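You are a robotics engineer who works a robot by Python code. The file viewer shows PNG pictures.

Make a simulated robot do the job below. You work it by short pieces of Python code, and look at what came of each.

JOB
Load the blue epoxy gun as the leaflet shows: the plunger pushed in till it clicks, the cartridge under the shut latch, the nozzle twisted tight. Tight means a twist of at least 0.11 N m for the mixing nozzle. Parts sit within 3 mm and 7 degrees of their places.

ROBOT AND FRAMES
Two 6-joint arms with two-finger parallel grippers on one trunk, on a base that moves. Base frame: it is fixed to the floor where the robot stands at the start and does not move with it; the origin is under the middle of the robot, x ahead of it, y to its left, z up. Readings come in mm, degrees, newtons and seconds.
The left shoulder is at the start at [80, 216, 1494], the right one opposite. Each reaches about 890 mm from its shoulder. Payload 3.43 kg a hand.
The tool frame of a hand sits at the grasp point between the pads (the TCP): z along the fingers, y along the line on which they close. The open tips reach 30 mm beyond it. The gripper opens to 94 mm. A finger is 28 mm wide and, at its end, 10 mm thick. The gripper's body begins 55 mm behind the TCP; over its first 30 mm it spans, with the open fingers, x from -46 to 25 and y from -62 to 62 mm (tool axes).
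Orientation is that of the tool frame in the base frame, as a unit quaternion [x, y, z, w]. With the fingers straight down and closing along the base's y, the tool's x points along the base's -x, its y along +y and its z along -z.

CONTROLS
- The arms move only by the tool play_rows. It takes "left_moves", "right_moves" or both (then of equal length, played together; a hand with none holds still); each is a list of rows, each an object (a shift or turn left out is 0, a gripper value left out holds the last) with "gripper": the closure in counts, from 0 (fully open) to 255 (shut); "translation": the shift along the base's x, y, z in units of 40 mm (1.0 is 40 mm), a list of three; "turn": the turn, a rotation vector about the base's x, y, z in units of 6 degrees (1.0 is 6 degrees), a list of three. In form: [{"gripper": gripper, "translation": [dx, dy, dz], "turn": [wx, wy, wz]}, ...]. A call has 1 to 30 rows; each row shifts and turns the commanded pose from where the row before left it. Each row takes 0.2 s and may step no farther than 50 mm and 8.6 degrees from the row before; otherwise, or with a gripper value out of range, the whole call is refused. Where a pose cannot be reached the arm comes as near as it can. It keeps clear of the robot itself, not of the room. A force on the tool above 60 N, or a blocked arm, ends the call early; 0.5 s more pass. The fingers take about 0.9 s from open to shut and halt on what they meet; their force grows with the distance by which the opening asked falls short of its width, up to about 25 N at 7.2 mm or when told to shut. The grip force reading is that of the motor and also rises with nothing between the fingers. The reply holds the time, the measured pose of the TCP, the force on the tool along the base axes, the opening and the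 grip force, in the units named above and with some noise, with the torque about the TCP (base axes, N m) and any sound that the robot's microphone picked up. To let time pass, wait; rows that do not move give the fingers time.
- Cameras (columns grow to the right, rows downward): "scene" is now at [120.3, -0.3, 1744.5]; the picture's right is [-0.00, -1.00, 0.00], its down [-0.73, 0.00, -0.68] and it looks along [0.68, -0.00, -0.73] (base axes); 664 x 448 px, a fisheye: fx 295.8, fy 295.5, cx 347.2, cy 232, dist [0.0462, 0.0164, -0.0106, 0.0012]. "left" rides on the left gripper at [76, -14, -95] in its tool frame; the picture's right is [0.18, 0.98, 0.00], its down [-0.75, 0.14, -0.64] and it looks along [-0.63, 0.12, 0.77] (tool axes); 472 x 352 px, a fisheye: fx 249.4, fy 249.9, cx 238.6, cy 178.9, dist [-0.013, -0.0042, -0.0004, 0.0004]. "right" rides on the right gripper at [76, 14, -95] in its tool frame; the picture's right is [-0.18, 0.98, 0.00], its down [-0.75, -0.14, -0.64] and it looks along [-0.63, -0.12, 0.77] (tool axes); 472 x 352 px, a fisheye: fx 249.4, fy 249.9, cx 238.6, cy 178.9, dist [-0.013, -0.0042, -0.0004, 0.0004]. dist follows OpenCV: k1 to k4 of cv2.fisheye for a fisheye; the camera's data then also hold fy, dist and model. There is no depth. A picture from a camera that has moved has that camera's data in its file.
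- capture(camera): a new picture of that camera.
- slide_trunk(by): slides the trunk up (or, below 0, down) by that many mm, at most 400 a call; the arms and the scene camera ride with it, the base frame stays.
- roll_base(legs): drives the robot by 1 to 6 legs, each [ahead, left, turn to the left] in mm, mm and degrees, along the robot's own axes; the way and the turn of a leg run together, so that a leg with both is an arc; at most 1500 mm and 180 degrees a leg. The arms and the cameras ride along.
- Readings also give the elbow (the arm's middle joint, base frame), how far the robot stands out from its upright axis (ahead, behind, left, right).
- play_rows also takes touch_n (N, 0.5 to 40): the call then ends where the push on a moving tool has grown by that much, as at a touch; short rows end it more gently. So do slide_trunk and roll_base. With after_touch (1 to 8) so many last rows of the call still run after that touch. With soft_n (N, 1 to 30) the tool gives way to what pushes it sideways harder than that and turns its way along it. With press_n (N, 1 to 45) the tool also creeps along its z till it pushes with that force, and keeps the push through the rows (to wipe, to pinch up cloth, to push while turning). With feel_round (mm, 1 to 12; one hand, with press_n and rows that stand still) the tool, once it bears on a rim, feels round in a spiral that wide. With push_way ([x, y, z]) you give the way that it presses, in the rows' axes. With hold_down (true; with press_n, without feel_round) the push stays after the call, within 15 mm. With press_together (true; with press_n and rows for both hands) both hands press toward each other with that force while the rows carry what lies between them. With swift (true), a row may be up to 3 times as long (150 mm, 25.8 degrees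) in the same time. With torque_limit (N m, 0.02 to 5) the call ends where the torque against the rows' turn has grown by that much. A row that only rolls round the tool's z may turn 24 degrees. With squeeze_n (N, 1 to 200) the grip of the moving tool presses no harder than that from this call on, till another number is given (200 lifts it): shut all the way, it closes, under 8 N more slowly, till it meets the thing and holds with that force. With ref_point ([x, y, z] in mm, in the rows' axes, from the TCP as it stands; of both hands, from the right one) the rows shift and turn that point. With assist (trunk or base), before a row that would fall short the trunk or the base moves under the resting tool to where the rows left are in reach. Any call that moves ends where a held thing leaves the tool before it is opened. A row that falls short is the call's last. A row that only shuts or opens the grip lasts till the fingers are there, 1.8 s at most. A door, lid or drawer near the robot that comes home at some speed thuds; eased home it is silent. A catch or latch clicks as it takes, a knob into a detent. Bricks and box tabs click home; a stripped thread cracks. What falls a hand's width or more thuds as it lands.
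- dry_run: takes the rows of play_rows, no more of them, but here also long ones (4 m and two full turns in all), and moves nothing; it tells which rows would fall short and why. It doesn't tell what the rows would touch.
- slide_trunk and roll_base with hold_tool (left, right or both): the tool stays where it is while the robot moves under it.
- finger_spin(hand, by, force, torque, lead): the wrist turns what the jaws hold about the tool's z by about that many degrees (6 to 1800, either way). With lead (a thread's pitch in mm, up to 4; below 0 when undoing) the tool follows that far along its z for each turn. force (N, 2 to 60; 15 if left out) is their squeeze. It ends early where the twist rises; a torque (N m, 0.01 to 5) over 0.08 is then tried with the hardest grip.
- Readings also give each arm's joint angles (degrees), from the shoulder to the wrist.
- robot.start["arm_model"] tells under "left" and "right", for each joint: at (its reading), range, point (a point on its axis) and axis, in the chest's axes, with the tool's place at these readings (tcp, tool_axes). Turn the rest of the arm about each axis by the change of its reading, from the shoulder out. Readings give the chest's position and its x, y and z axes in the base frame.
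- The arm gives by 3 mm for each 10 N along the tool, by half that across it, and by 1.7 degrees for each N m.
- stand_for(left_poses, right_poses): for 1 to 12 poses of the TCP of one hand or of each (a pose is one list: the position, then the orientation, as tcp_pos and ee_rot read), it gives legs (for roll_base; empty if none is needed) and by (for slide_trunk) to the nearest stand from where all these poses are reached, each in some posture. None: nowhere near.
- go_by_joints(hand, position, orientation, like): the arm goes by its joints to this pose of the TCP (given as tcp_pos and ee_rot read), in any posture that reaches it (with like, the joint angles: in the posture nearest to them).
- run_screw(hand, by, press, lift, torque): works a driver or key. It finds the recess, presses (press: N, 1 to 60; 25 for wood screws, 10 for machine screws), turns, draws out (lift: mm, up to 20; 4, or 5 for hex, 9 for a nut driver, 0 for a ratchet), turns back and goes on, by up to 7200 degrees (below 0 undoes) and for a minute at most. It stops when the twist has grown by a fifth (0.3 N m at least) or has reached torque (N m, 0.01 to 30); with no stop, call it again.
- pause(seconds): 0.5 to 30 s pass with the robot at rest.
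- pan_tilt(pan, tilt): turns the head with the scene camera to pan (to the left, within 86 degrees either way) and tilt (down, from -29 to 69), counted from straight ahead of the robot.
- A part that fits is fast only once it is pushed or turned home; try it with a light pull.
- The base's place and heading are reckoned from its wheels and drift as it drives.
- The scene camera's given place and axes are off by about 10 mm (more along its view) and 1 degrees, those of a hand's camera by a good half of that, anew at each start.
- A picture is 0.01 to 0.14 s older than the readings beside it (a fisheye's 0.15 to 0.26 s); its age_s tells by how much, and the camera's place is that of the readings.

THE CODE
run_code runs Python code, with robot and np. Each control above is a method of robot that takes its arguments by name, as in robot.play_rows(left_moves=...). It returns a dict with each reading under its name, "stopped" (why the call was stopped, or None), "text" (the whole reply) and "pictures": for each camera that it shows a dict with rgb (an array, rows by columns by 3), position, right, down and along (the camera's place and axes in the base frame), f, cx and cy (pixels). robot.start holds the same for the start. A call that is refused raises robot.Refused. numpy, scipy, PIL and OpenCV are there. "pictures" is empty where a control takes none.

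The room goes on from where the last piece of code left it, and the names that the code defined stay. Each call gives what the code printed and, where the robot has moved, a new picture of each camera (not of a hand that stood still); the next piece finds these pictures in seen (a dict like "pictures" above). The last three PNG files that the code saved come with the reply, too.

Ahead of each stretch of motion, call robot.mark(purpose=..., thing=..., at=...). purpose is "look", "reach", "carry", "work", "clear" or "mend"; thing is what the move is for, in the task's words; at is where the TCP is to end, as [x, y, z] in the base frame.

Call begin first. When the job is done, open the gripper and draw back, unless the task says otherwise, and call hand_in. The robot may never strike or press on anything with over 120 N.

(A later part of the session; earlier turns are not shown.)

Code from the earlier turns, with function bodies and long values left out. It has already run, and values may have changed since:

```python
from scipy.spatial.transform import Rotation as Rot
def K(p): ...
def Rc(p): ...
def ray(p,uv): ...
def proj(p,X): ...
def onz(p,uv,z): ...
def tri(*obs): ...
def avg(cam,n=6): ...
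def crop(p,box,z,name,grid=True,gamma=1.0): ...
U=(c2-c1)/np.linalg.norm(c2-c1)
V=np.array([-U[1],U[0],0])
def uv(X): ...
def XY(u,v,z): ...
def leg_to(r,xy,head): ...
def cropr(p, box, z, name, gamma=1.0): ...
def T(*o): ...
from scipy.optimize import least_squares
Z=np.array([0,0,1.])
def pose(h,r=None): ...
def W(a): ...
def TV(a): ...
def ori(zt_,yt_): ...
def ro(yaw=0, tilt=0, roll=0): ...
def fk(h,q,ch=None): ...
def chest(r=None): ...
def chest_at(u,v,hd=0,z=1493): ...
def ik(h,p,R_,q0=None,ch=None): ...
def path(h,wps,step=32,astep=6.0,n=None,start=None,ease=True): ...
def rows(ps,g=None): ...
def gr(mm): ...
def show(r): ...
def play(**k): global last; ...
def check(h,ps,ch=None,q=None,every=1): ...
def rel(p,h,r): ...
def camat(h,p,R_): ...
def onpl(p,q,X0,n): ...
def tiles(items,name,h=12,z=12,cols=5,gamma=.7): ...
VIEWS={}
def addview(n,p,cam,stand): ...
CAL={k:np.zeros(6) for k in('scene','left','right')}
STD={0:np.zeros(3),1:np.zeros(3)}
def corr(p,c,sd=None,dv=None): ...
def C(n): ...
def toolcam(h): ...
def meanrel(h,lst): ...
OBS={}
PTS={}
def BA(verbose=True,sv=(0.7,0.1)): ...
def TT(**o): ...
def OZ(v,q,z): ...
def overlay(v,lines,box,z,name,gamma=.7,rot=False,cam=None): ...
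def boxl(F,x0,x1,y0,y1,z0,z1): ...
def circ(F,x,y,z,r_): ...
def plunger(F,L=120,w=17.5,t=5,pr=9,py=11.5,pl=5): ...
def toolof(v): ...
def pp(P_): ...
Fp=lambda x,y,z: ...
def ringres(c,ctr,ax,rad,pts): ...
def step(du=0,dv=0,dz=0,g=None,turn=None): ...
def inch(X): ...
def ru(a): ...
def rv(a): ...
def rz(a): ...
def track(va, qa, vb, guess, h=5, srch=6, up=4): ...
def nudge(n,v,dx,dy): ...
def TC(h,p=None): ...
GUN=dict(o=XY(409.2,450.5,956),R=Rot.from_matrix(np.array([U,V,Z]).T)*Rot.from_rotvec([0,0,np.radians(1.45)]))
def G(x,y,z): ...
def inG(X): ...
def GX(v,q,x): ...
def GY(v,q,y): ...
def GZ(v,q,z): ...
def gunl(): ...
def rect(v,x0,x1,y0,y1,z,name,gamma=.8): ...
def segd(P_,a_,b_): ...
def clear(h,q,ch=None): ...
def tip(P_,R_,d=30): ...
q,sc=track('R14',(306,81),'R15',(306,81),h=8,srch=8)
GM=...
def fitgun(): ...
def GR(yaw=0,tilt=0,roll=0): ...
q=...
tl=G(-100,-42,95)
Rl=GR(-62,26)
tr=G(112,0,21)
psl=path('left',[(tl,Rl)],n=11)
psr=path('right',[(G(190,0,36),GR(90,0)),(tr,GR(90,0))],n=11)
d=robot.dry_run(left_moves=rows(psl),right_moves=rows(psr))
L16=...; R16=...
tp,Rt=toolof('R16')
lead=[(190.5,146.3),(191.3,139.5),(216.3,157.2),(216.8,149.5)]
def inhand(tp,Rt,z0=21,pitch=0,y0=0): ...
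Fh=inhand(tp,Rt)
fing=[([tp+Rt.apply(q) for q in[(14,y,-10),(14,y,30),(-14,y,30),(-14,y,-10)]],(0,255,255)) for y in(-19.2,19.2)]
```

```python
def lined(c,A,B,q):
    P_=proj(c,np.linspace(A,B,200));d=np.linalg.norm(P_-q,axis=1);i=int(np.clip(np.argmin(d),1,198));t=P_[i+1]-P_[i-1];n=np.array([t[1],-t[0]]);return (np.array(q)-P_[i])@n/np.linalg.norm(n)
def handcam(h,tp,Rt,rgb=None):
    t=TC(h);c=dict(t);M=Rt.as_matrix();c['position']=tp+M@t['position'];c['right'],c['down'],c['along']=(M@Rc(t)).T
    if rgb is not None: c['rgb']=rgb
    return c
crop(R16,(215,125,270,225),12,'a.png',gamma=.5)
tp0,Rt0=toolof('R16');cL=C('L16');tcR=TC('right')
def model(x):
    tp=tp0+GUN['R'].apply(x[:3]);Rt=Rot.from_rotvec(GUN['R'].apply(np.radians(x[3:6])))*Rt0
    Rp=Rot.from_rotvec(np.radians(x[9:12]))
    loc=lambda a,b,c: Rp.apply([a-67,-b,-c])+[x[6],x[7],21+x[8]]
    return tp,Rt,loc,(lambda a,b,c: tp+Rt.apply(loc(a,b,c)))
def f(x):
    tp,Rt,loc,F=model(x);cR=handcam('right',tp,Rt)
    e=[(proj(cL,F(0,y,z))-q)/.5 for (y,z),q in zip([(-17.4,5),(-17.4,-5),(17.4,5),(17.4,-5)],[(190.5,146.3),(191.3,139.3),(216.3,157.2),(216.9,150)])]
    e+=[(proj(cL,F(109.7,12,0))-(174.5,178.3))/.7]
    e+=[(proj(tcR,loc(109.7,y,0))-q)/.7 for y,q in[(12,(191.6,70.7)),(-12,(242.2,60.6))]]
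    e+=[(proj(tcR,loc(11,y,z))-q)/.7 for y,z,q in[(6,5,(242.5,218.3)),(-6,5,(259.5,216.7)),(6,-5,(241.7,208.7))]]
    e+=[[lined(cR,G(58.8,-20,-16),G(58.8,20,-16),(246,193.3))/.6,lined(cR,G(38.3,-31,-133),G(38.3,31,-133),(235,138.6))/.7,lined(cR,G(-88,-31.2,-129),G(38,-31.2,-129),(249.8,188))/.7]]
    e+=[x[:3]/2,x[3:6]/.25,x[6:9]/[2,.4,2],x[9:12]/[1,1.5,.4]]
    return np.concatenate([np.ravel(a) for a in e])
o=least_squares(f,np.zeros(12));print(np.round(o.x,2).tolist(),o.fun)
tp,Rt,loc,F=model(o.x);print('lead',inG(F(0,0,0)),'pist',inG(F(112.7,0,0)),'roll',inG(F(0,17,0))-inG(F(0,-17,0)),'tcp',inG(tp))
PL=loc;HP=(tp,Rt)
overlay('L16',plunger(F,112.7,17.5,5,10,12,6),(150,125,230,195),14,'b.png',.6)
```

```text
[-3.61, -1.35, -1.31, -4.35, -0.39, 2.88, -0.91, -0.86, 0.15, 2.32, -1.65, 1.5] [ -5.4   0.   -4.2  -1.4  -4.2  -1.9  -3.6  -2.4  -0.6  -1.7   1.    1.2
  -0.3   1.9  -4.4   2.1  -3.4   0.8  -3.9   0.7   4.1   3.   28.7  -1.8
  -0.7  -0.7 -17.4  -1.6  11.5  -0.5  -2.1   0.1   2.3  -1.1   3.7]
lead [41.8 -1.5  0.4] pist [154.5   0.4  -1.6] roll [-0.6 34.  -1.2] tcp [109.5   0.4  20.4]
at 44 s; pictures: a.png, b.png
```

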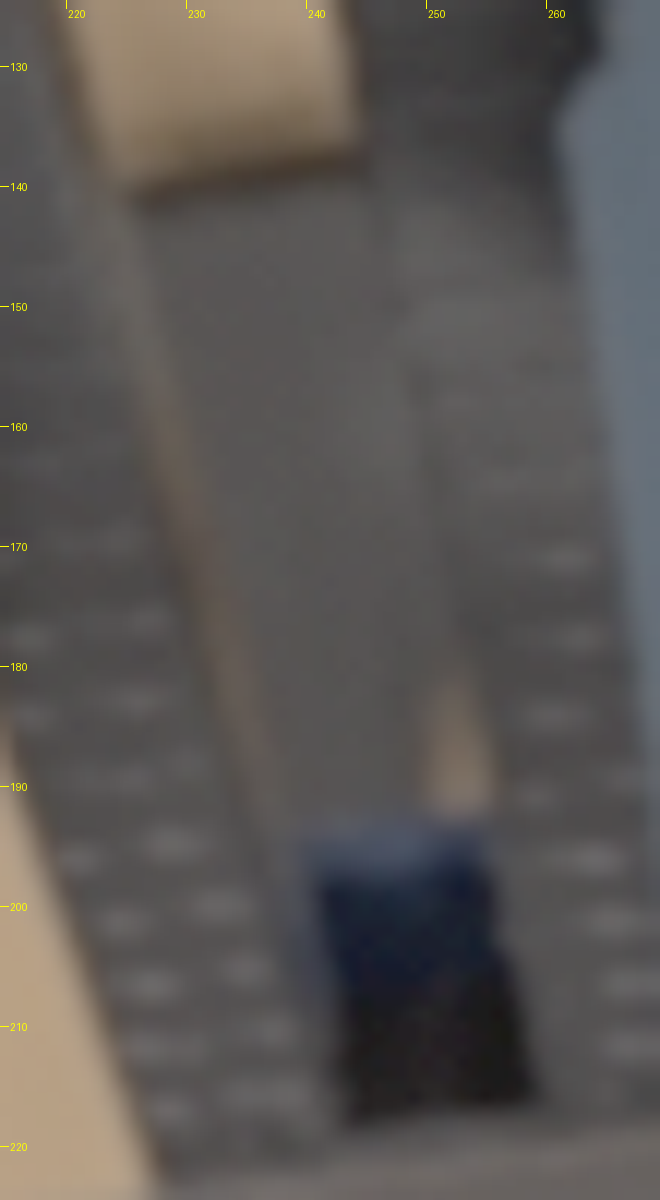

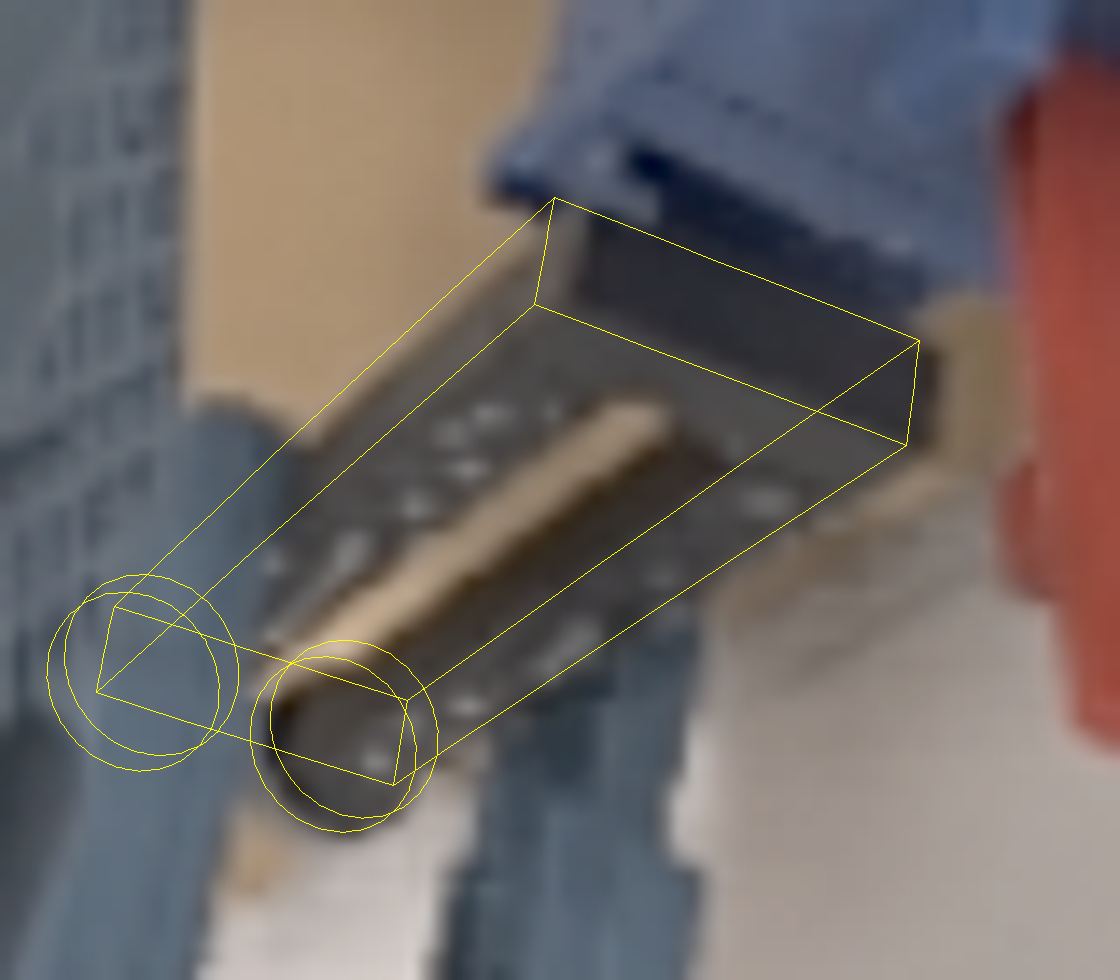

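```python
def f(x):
    tp,Rt,loc,F=model(x);cR=handcam('right',tp,Rt)
    e=[(proj(cL,F(0,y,z))-q)/.5 for (y,z),q in zip([(-17.4,5),(-17.4,-5),(17.4,5),(17.4,-5)],[(190.5,146.3),(191.3,139.3),(216.3,157.2),(216.9,150)])]
    e+=[(proj(cL,F(109.7,12,0))-(174.5,178.3))/.7]
    e+=[(proj(tcR,loc(109.7,y,0))-q)/.7 for y,q in[(12,(191.6,70.7)),(-12,(242.2,60.6))]]
    e+=[(proj(tcR,loc(11,y,z))-q)/.7 for y,z,q in[(6,5,(242.5,218.3)),(-6,5,(259.5,216.7)),(6,-5,(241.7,208.7))]]
    e+=[[lined(cR,G(58.8,-20,-16),G(58.8,20,-16),(246,193.3))/.6,lined(cR,G(38.3,-31,-133),G(38.3,31,-133),(235,137.8))/.7]]
    e+=[x[:3]/2,x[3:6]/.25,x[6:9]/[2,.4,2],x[9:12]/[1,1.5,.4]]
    return np.concatenate([np.ravel(a) for a in e])
o=least_squares(f,np.zeros(12));print(np.round(o.x,2).tolist(),o.fun)
tp,Rt,loc,F=model(o.x);print('lead',inG(F(0,0,0)),'pist',inG(F(112.7,0,0)),'roll',inG(F(0,17,0))-inG(F(0,-17,0)),'tcp',inG(tp))
PL=loc;HP=(tp,Rt)
overlay('L16',plunger(F,112.7,17.5,5,10,12,6),(150,125,230,195),14,'b.png',.6)
overlay(None,gunl()+boxl(G,-88,38.3,-31.2,31.2,-133,-127)+[(l,(0,255,255)) for l in plunger(F,112.7,17.5,5,10,12,6)],(170,40,310,235),7,'a.png',.5,cam=handcam('right',tp,Rt,R16['rgb']))
```

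```text
[-2.32, 0.2, -2.97, -0.04, -0.15, 0.11, -0.1, 0.12, -0.88, -0.38, -0.67, 0.24] [-0.2  0.5  1.2 -0.4 -0.9  0.4 -0.1  0.3 -0.6 -0.5  0.1  0.6 -0.6  0.3
 -0.6  0.4  0.5 -0.3  0.6 -1.3 -0.2  0.3 -1.2  0.1 -1.5 -0.1 -0.6  0.4
 -0.1  0.3 -0.4 -0.4 -0.4  0.6]
lead [43.8  2.4 -1.1] pist [156.5   1.4  -1.6] roll [ 0.3 34.  -0.3] tcp [110.8   2.   18.7]
at 44 s; pictures: b.png, a.png
```

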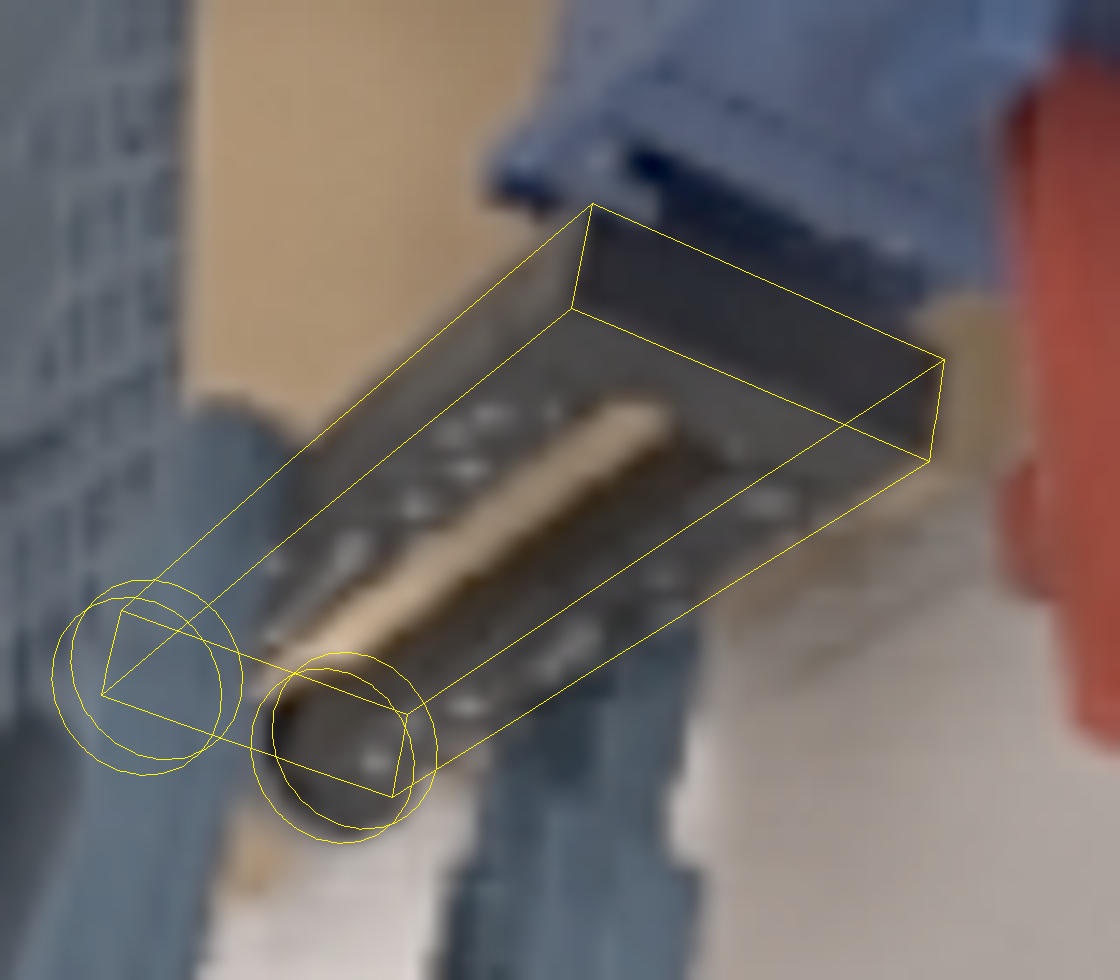

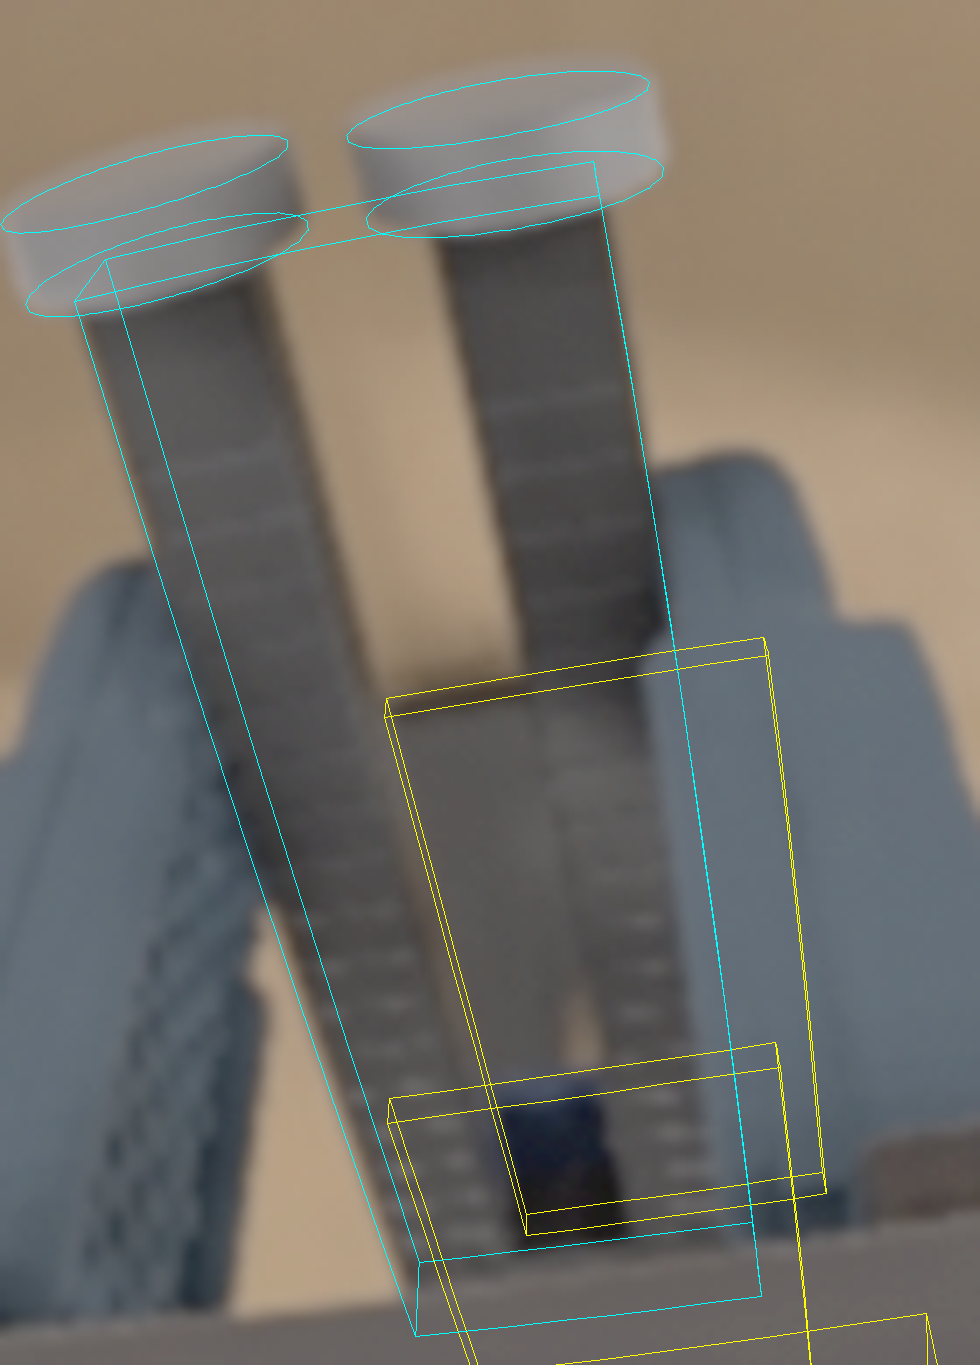

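```python
def boxpts(x0,x1,y0,y1,z0,z1,d=4):
    return np.array(np.meshgrid(*[np.linspace(a,b,max(2,int((b-a)/d)+1)) for a,b in((x0,x1),(y0,y1),(z0,z1))])).reshape(3,-1).T
HINGE=np.array([-30.,0,23.5])
def latchpts(ang=111):
    P_=boxpts(-3,53,-20,20,-2.5,2.5,3);return Rot.from_rotvec([0,-np.radians(ang),0]).apply(P_)+HINGE
BODY=np.vstack([boxpts(-45.3,8.4,-35,35,-18,18),boxpts(0,59,-20,20,-16,-12.4),boxpts(-36,-24,-25,25,18,27)])
def handdist(P_,R_,op,pts):
    Lt=R_.inv().apply(GUN['o']+GUN['R'].apply(pts)-P_)
    def bd(lo,hi): return round(np.linalg.norm(np.maximum(0,np.maximum(np.array(lo)-Lt,Lt-np.array(hi))),axis=1).min(),1)
    h=op/2
    return dict(f=min(bd([-14,h,8],[14,h+10,30]),bd([-14,-h-10,8],[14,-h,30]),bd([-14,h-1,-55],[14,h+17,8]),bd([-14,-h-17,-55],[14,-h+1,8])),b=bd([-46,-62,-140],[25,62,-55]),c=bd([25,-35,-135],[100,35,-75]))
print(latchpts()[[0,-1]])
curL=toolof('L16');HL=tip(G(-24,0,-1),GR(-90,35))
psl=path('left',[(G(-93,-6,76),GR(-86,33)),(HL[0]-HL[1].apply([0,0,36]),HL[1]),HL],step=16,astep=5,start=curL)
for p_,R_ in psl: print(inG(p_),handdist(p_,R_,94,latchpts()),handdist(p_,R_,94,BODY)['f'],clear('left',ik('left',p_,R_)[0]))
def plframe(F):
    o=F(0,0,0);ex=F(100,0,0)-o;ex/=np.linalg.norm(ex);ey=F(0,10,0)-o;ey/=np.linalg.norm(ey);return o,Rot.from_matrix(np.array([ex,ey,np.cross(ex,ey)]).T)
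po,pR=plframe(F);PLrel=(HP[1].inv().apply(po-HP[0]),HP[1].inv()*pR)
def hand_for(rel_,o,R_):
    Rt=R_*rel_[1].inv();return o-Rt.apply(rel_[0]),Rt
CR=hand_for(PLrel,G(14,0,0),GUN['R'])
psr=path('right',[CR],n=len(psl)-1,start=HP);print(inG(CR[0]))
print(robot.dry_run(left_moves=rows(psl),right_moves=rows(psr))['text'])
```

```text
[[-26.6 -20.   21.6]
 [-51.3  20.   72.1]]
[-98.7 -40.9  97.6] {'f': np.float64(47.2), 'b': np.float64(100.6), 'c': np.float64(134.8)} 68.9 (185, 46)
[-98.6 -37.3  97.1] {'f': np.float64(45.2), 'b': np.float64(99.8), 'c': np.float64(133.3)} 67.6 (186, 49)
[-98.2 -30.5  95.4] {'f': np.float64(41.0), 'b': np.float64(97.7), 'c': np.float64(130.3)} 64.6 (187, 56)
[-97.5 -22.8  92.1] {'f': np.float64(36.8), 'b': np.float64(94.2), 'c': np.float64(126.5)} 60.4 (188, 63)
[-96.4 -16.3  87.6] {'f': np.float64(33.8), 'b': np.float64(90.1), 'c': np.float64(122.7)} 55.8 (189, 69)
[-95.  -10.8  82.4] {'f': np.float64(32.1), 'b': np.float64(85.7), 'c': np.float64(119.2)} 51.1 (190, 72)
[-93.3  -6.5  76.8] {'f': np.float64(31.0), 'b': np.float64(81.0), 'c': np.float64(115.8)} 46.5 (190, 74)
[-86.1  -3.1  69.8] {'f': np.float64(29.3), 'b': np.float64(71.9), 'c': np.float64(106.8)} 37.3 (186, 74)
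[-71.3  -0.7  60.5] {'f': np.float64(26.9), 'b': np.float64(56.5), 'c': np.float64(90.1)} 22.8 (176, 72)
[-59.1   0.   50.1] {'f': np.float64(26.0), 'b': np.float64(41.4), 'c': np.float64(75.6)} 12.7 (167, 72)
[-49.9   0.1  38.3] {'f': np.float64(25.9), 'b': np.float64(26.5), 'c': np.float64(63.5)} 11.9 (157, 72)
[-43.8   0.   28.4] {'f': np.float64(26.0), 'b': np.float64(14.9), 'c': np.float64(56.1)} 11.0 (151, 72)
[-41.2   0.   23.6] {'f': np.float64(26.0), 'b': np.float64(9.5), 'c': np.float64(53.4)} 11.0 (148, 72)
[80.9 -0.  20.1]
every row is in reach
at 44 s; pictures: scene
```

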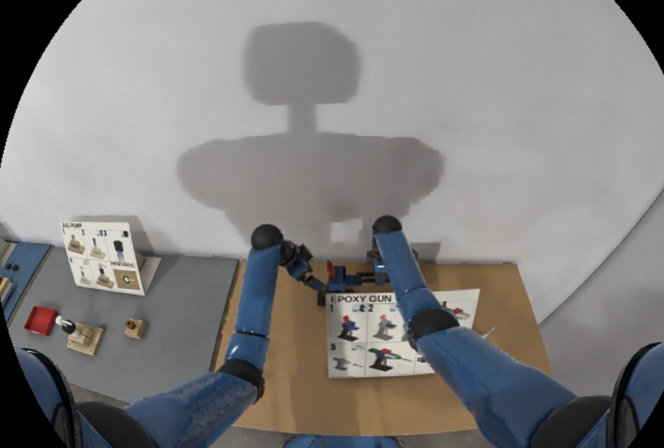

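```python
robot.mark(purpose='reach',thing='epoxy gun',at=HL[0].tolist())
play(left_moves=rows(psl),right_moves=rows(psr))
L17=avg('left');addview('L17',L17,'left',3)
tp,Rt=toolof('L17');print(inG(tp))
overlay('L17',gunl(),(130,60,380,260),5,'a.png',.6)
```

```text
t 46.8 stopped None
left [369.3 450.  976.8] z [0.57, 0.013, -0.822] y [-0.023, 1.0, 0.0] F [0.4 0.2 0.2] T [0.036, 0.005, -0.02] open 93.6 grip 0.1 q [-6.6, 39.0, 0.0, 41.3, 35.3, -78.6, -90.6]
right [492.2 453.5 978.1] z [0.003, 0.007, -1.0] y [0.034, -0.999, -0.007] F [-0.5  0.  -0.6] T [0.009, -0.004, 0.02] open 35.1 grip 24.7 q [-12.8, 38.6, 0.0, 49.1, -0.2, -87.4, -77.5]
  >> left joints allow a turn about the tool's z of: [80.0, -260.0]
  >> right joints allow a turn about the tool's z of: [250.0, -90.0]
[-42.1  -0.6  22.9]
at 47 s; pictures: scene, right, left, a.png
```

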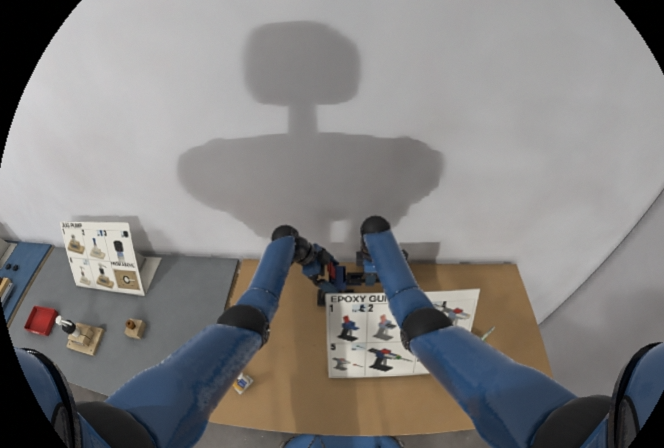

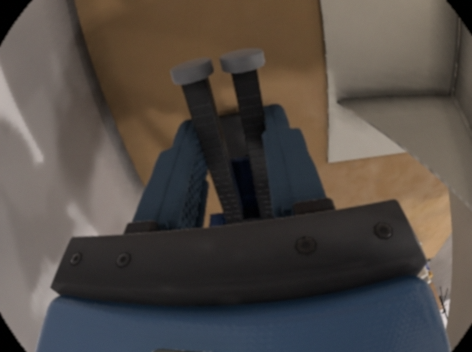

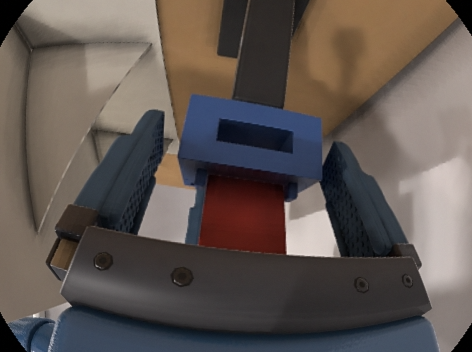

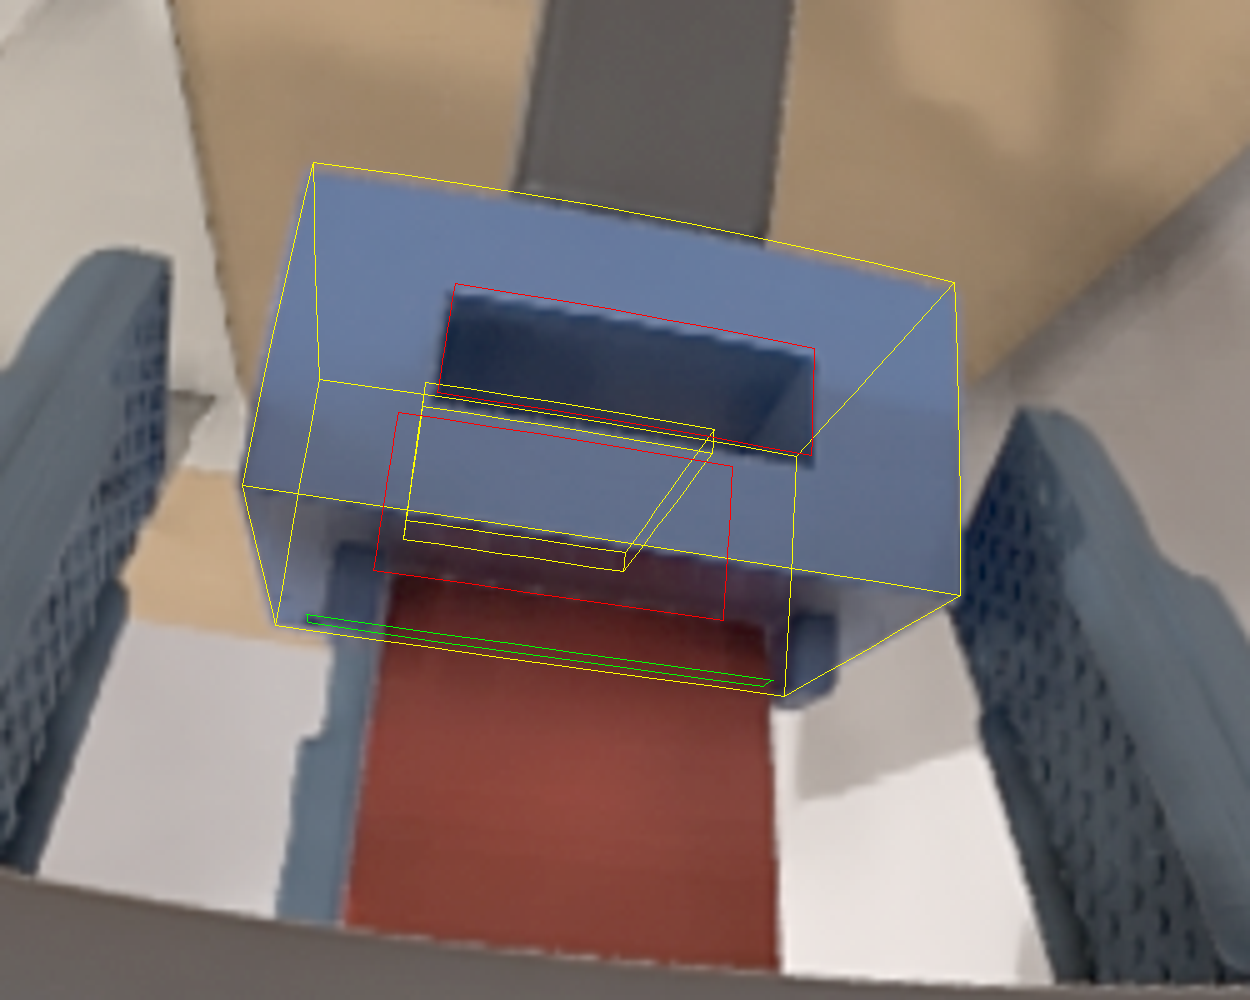

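```python
def gstep(dx=0,dy=0,dz=0,g=None,turn=None):
    d={'translation':(GUN['R'].apply([dx,dy,dz])/40).tolist()}
    if turn is not None: d['turn']=(GUN['R'].apply(turn)/6).tolist()
    if g is not None: d['gripper']=int(g)
    return d
robot.mark(purpose='reach',thing='epoxy gun',at=HL[0].tolist())
play(left_moves=[gstep(0,.6,0,g=gr(78)),gstep(g=gr(70)),gstep(g=255),gstep()])
L18=avg('left');addview('L18',L18,'left',3);R18=avg('right');addview('R18',R18,'right',3)
tp,Rt=toolof('L18');print(inG(tp))
overlay('L18',gunl(),(165,80,340,210),7,'a.png',.6)
tp,Rt=toolof('R18');print(inG(tp))
overlay('R18',gunl()+boxl(G,-88,38.3,-31.2,31.2,-133,-127),(170,90,310,235),8,'b.png',.5)
```

```text
t 49.0 stopped None
left [369.1 450.6 977.1] z [0.569, 0.011, -0.822] y [-0.022, 1.0, -0.002] F [-0.3  0.6 -0.3] T [0.004, 0.031, -0.04] open 70.1 grip 24.8 q [-6.6, 39.3, 0.0, 40.8, 35.3, -78.6, -90.6]
right [492.4 453.6 978.3] z [0.0, 0.007, -1.0] y [0.034, -0.999, -0.007] F [ 0.1 -1.3 -0.1] T [-0.018, -0.014, 0.01] open 35.1 grip 25.0 q [-12.7, 38.6, 0.0, 49.1, -0.2, -87.4, -77.5]
  >> left joints allow a turn about the tool's z of: [80.0, -260.0]
[-42.2  -0.   23.1]
[83.6 -0.1 24. ]
at 49 s; pictures: scene, left, a.png, b.png
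```

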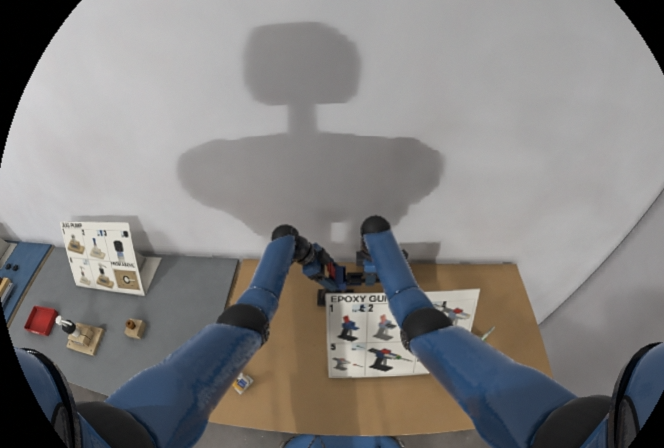

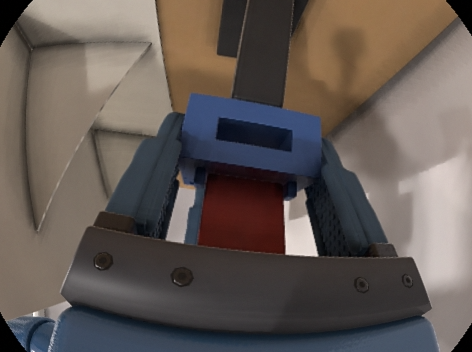

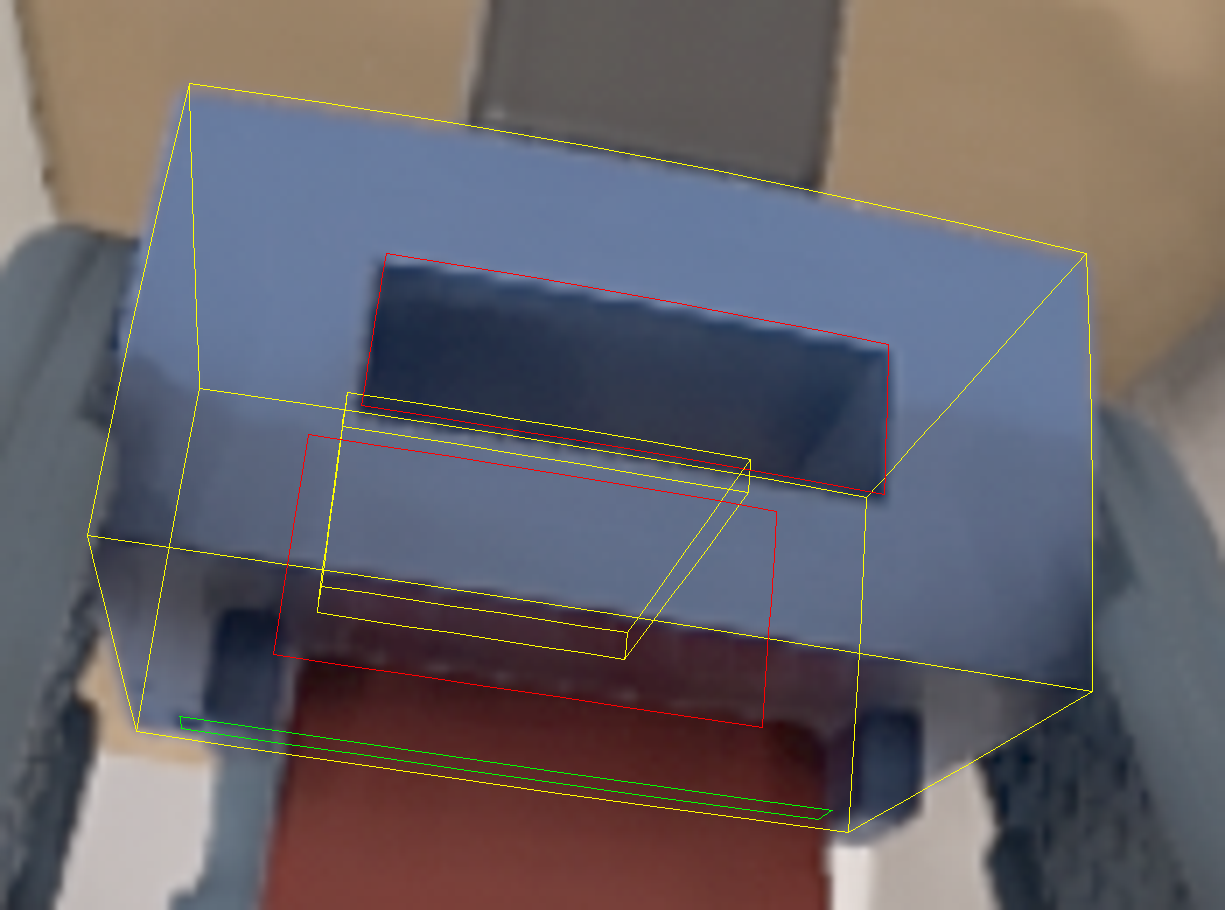

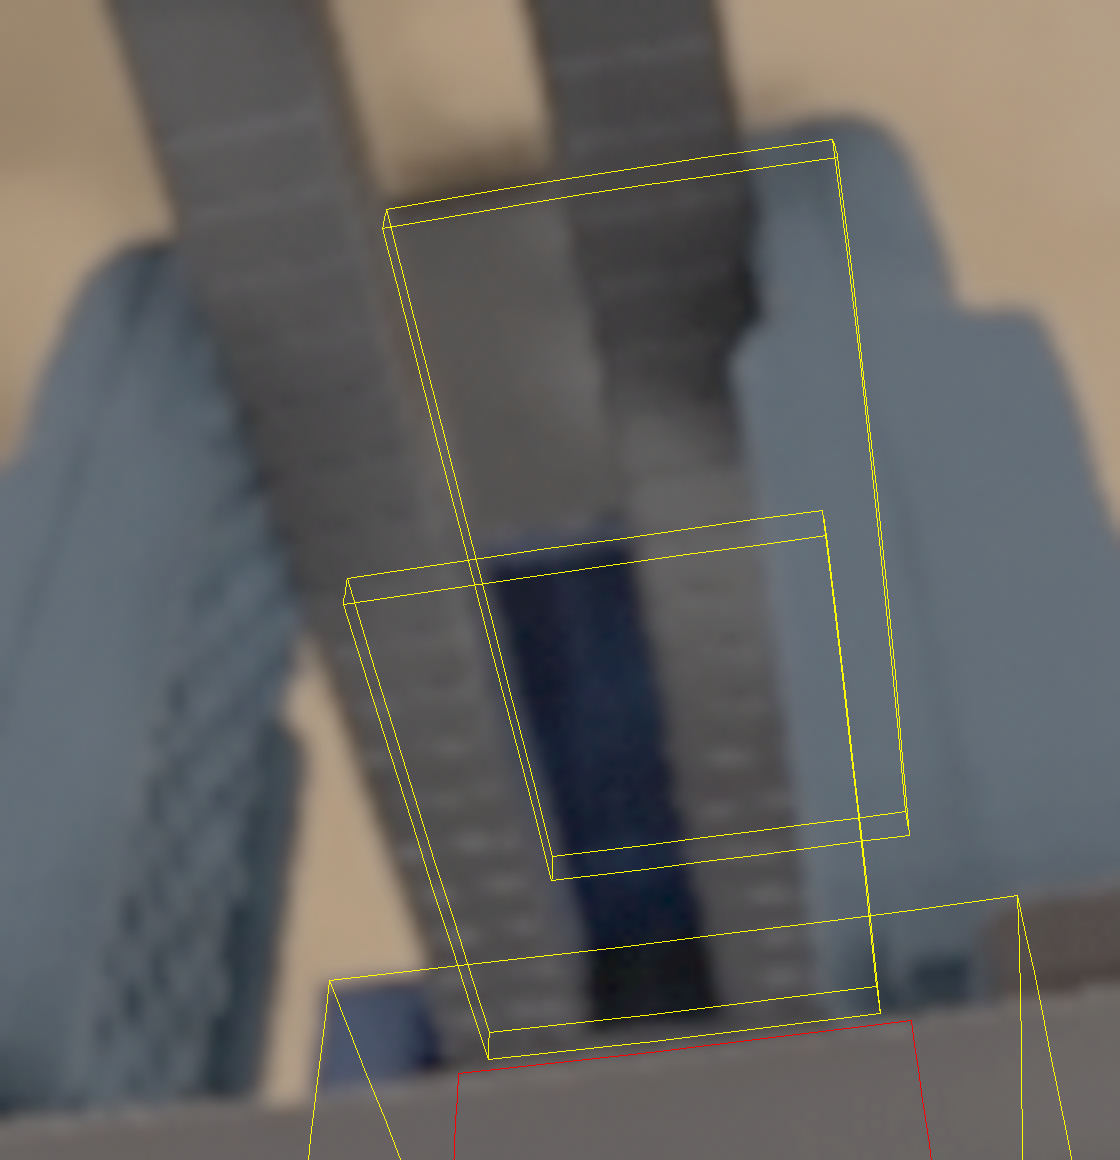

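```python
robot.mark(purpose='carry',thing='plunger',at=G(26,0,20).tolist())
play(right_moves=[gstep(-4,0,-.3)]+[gstep(-4.5)]*3+[gstep(-3)]*5+[gstep(-4.5)]*5,touch_n=3)
print(inG(pose('right')[0]))
L19=avg('left',4);R19=avg('right',4);addview('L19',L19,'left',3);addview('R19',R19,'right',3)
crop(L19,(165,80,340,210),6,'a.png',gamma=.5);crop(R19,(140,40,340,235),5,'b.png',gamma=.5)
```

```text
t 51.6 stopped stopped in row 10 (right hand): the force on the tool changed by as much as was asked; the commanded pose now lies on the row's line, as far along as the tool got
left [369.7 450.  977.1] z [0.57, 0.008, -0.821] y [-0.019, 1.0, -0.003] F [ 1.4 -2.   1.1] T [-0.031, -0.085, -0.07] open 70.1 grip 25.0 q [-6.6, 39.1, 0.0, 41.2, 35.3, -78.8, -90.6]
right [462.6 452.7 979.3] z [0.001, 0.006, -1.0] y [0.032, -0.999, -0.005] F [-1.6  2.  -1.1] T [0.023, -0.067, -0.12] open 35.1 grip 25.1 q [-15.7, 40.4, 0.0, 45.8, -0.3, -85.9, -74.3]
  >> right joints allow a turn about the tool's z of: [240.0, -90.0]
  >> stopped in row 10 (right hand): the force on the tool changed by as much as was asked; the commanded pose now lies on the row's line, as far along as the tool got
[51.5 -0.9 24.7]
at 52 s; pictures: scene, right, a.png, b.png
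```

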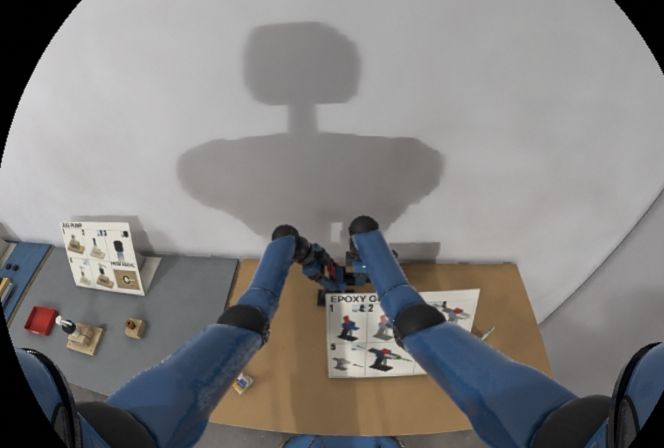

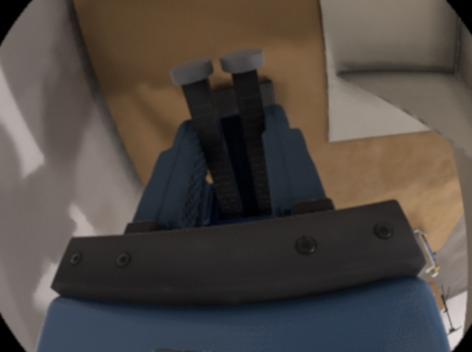

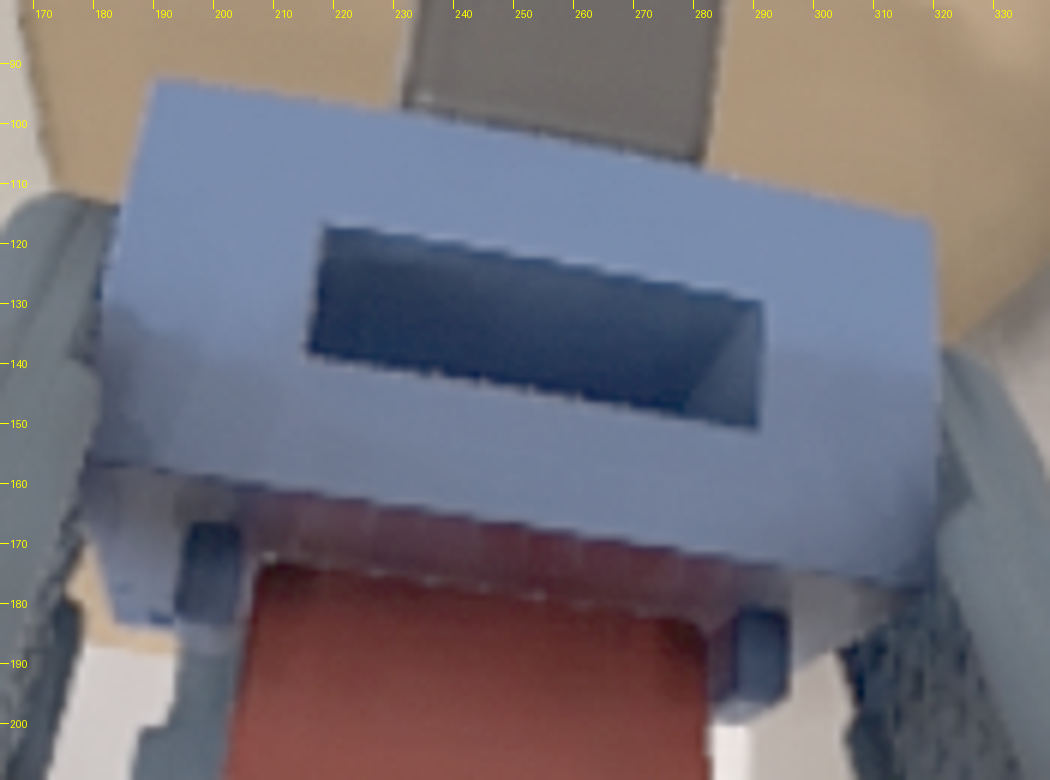

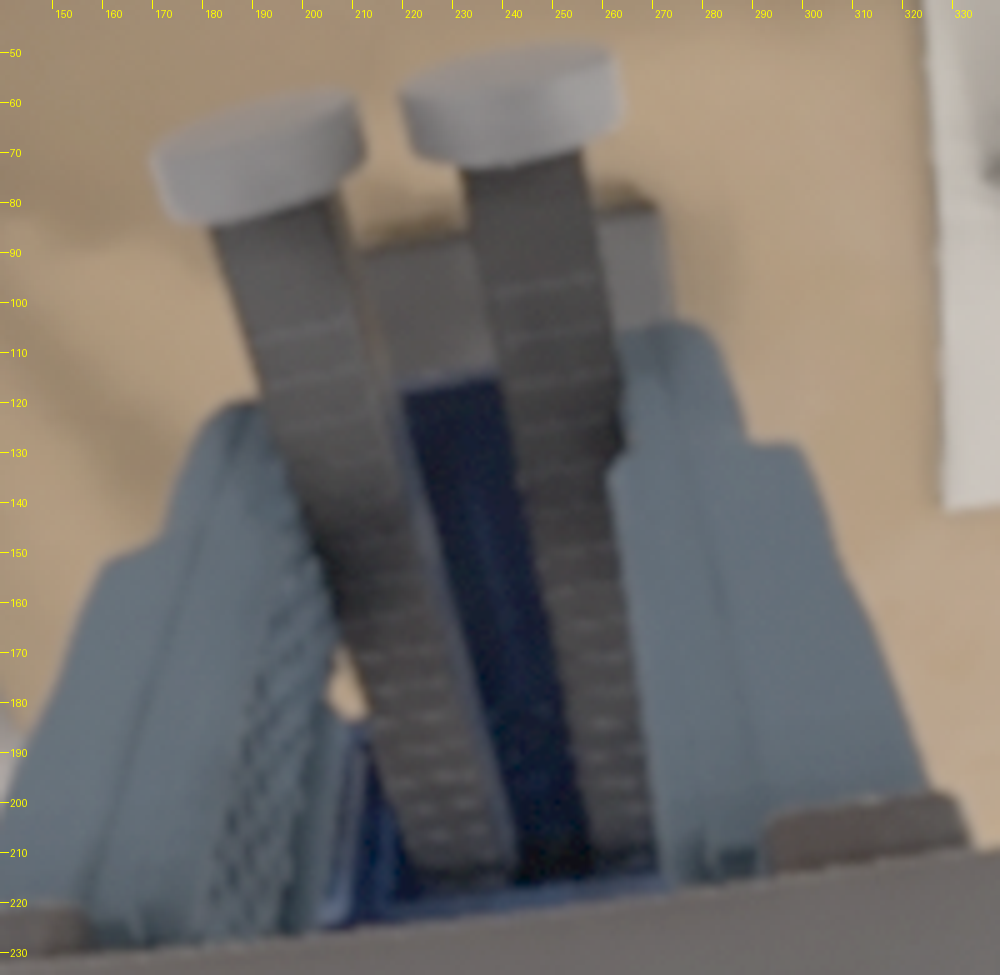

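```python
robot.mark(purpose='carry',thing='plunger',at=G(25,0,20).tolist())
play(right_moves=[gstep(-2,.8,-1.0)]+[gstep(-4.3)]*5,touch_n=4)
print(inG(pose('right')[0]))
L19=avg('left',4);R19=avg('right',4);addview('L19',L19,'left',3);addview('R19',R19,'right',3)
crop(L19,(165,80,340,210),6,'a.png',gamma=.5);crop(R19,(140,40,340,235),5,'b.png',gamma=.5)
```

```text
t 53.0 stopped stopped in row 5 (right hand): the force on the tool changed by as much as was asked; the commanded pose now lies on the row's line, as far along as the tool got
left [369.5 449.9 977. ] z [0.569, 0.01, -0.822] y [-0.02, 1.0, -0.002] F [ 1.1 -2.   0.5] T [0.04, 0.036, 0.0] open 70.1 grip 24.3 q [-6.6, 39.1, 0.0, 41.3, 35.3, -78.7, -90.6]
right [453.8 452.  977.2] z [-0.001, 0.009, -1.0] y [0.028, -1.0, -0.009] F [-0.5  1.7  0.4] T [0.008, 0.085, -0.14] open 35.1 grip 25.0 q [-16.5, 41.2, 0.0, 44.2, 0.0, -84.9, -73.2]
  >> right joints allow a turn about the tool's z of: [240.0, -90.0]
  >> stopped in row 5 (right hand): the force on the tool changed by as much as was asked; the commanded pose now lies on the row's line, as far along as the tool got
[42.8 -1.4 22.6]
at 53 s; pictures: scene, right, a.png, b.png
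```

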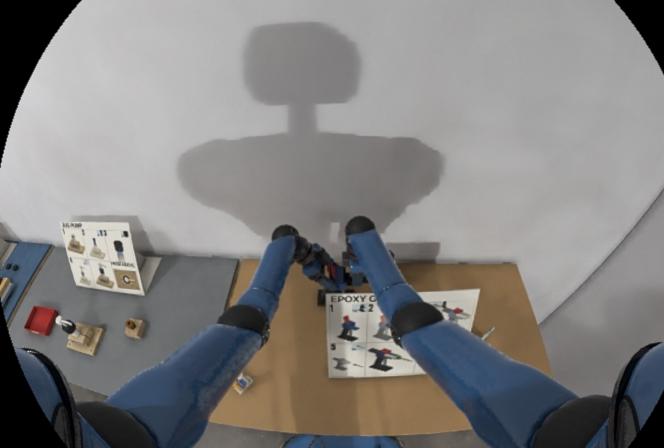

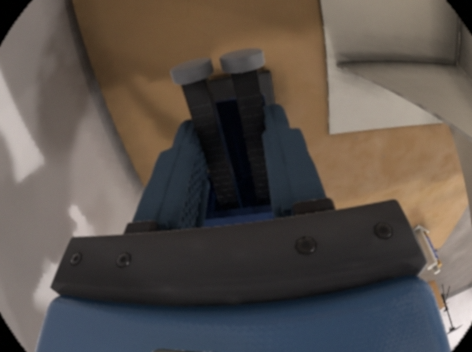

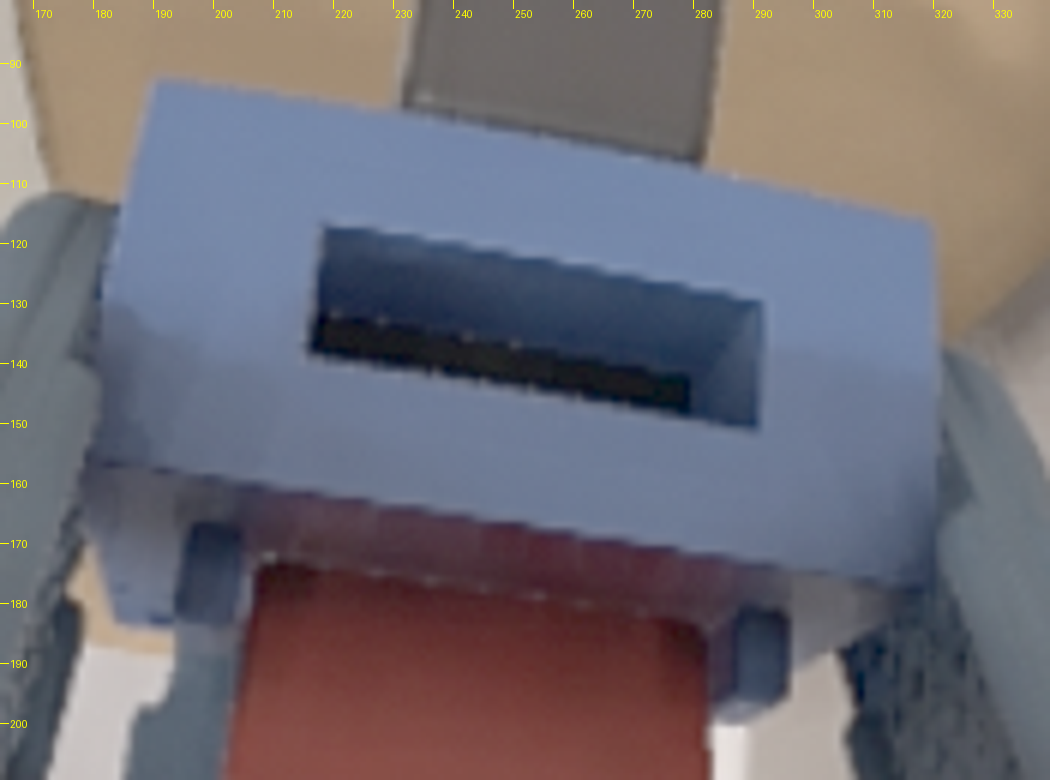

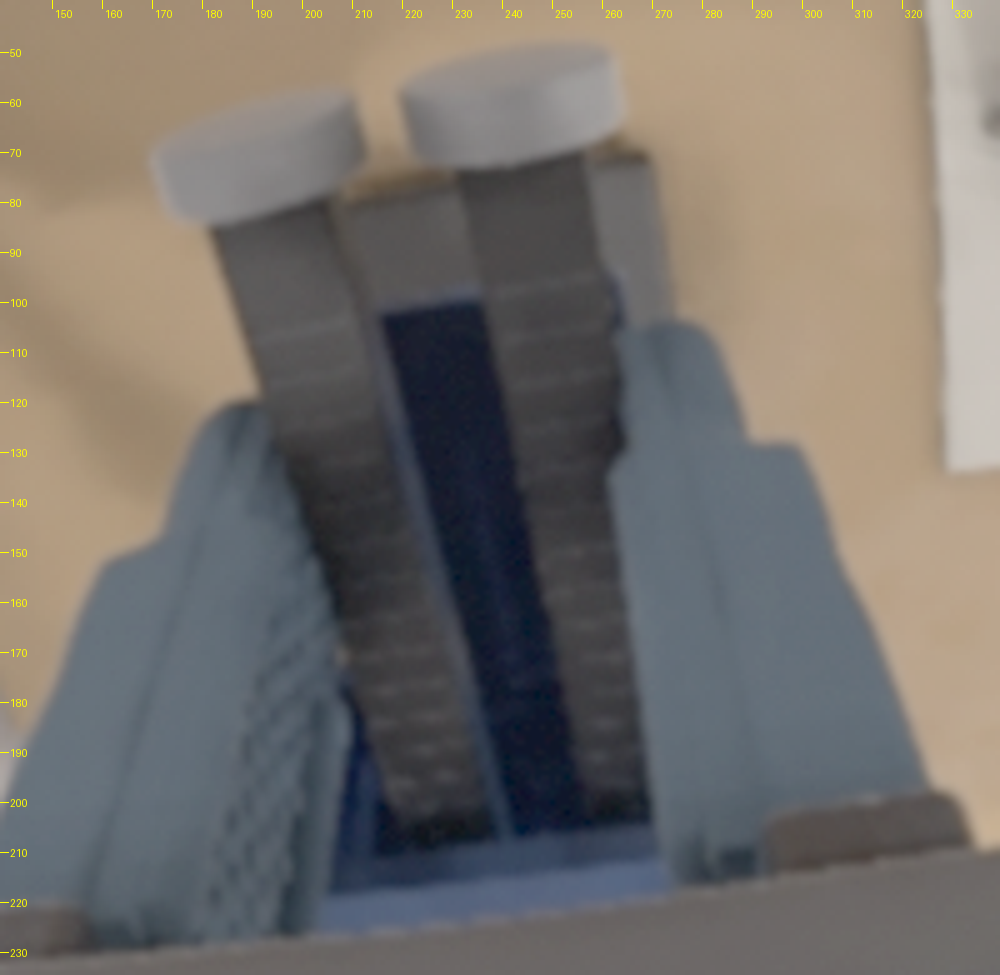

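```python
print(GY('L19',(279.5,141),17.5),GZ('L19',(279.5,141),-5))
robot.mark(purpose='carry',thing='plunger',at=G(25,0,20).tolist())
play(right_moves=[gstep(-2,1.2,0,turn=[-.3,0,-.3])]+[gstep(-4.6)]*3,touch_n=9)
print(inG(pose('right')[0]))
L19=avg('left',4);R19=avg('right',4);addview('L19',L19,'left',3);addview('R19',R19,'right',3)
crop(L19,(165,80,340,210),6,'a.png',gamma=.5);crop(R19,(140,40,340,235),5,'b.png',gamma=.5)
```

```text
[-24.5  17.5  -7.7] [-30.   15.9  -5. ]
t 54.2 stopped None
left [369.4 450.  977. ] z [0.569, 0.01, -0.822] y [-0.02, 1.0, -0.002] F [-1.5  0.1 -0.2] T [0.054, -0.026, 0.01] open 70.1 grip 24.6 q [-6.6, 39.2, 0.0, 41.0, 35.3, -78.6, -90.6]
right [439.3 453.3 976.9] z [-0.005, 0.004, -1.0] y [0.032, -0.999, -0.004] F [ 2.5 -0.2  4.2] T [-0.1, 0.138, 0.06] open 35.1 grip 25.0 q [-17.8, 43.4, 0.0, 40.0, 0.1, -83.1, -72.3]
  >> right joints allow a turn about the tool's z of: [240.0, -100.0]
[28.2  0.3 22.3]
at 54 s; pictures: scene, right, a.png, b.png
```

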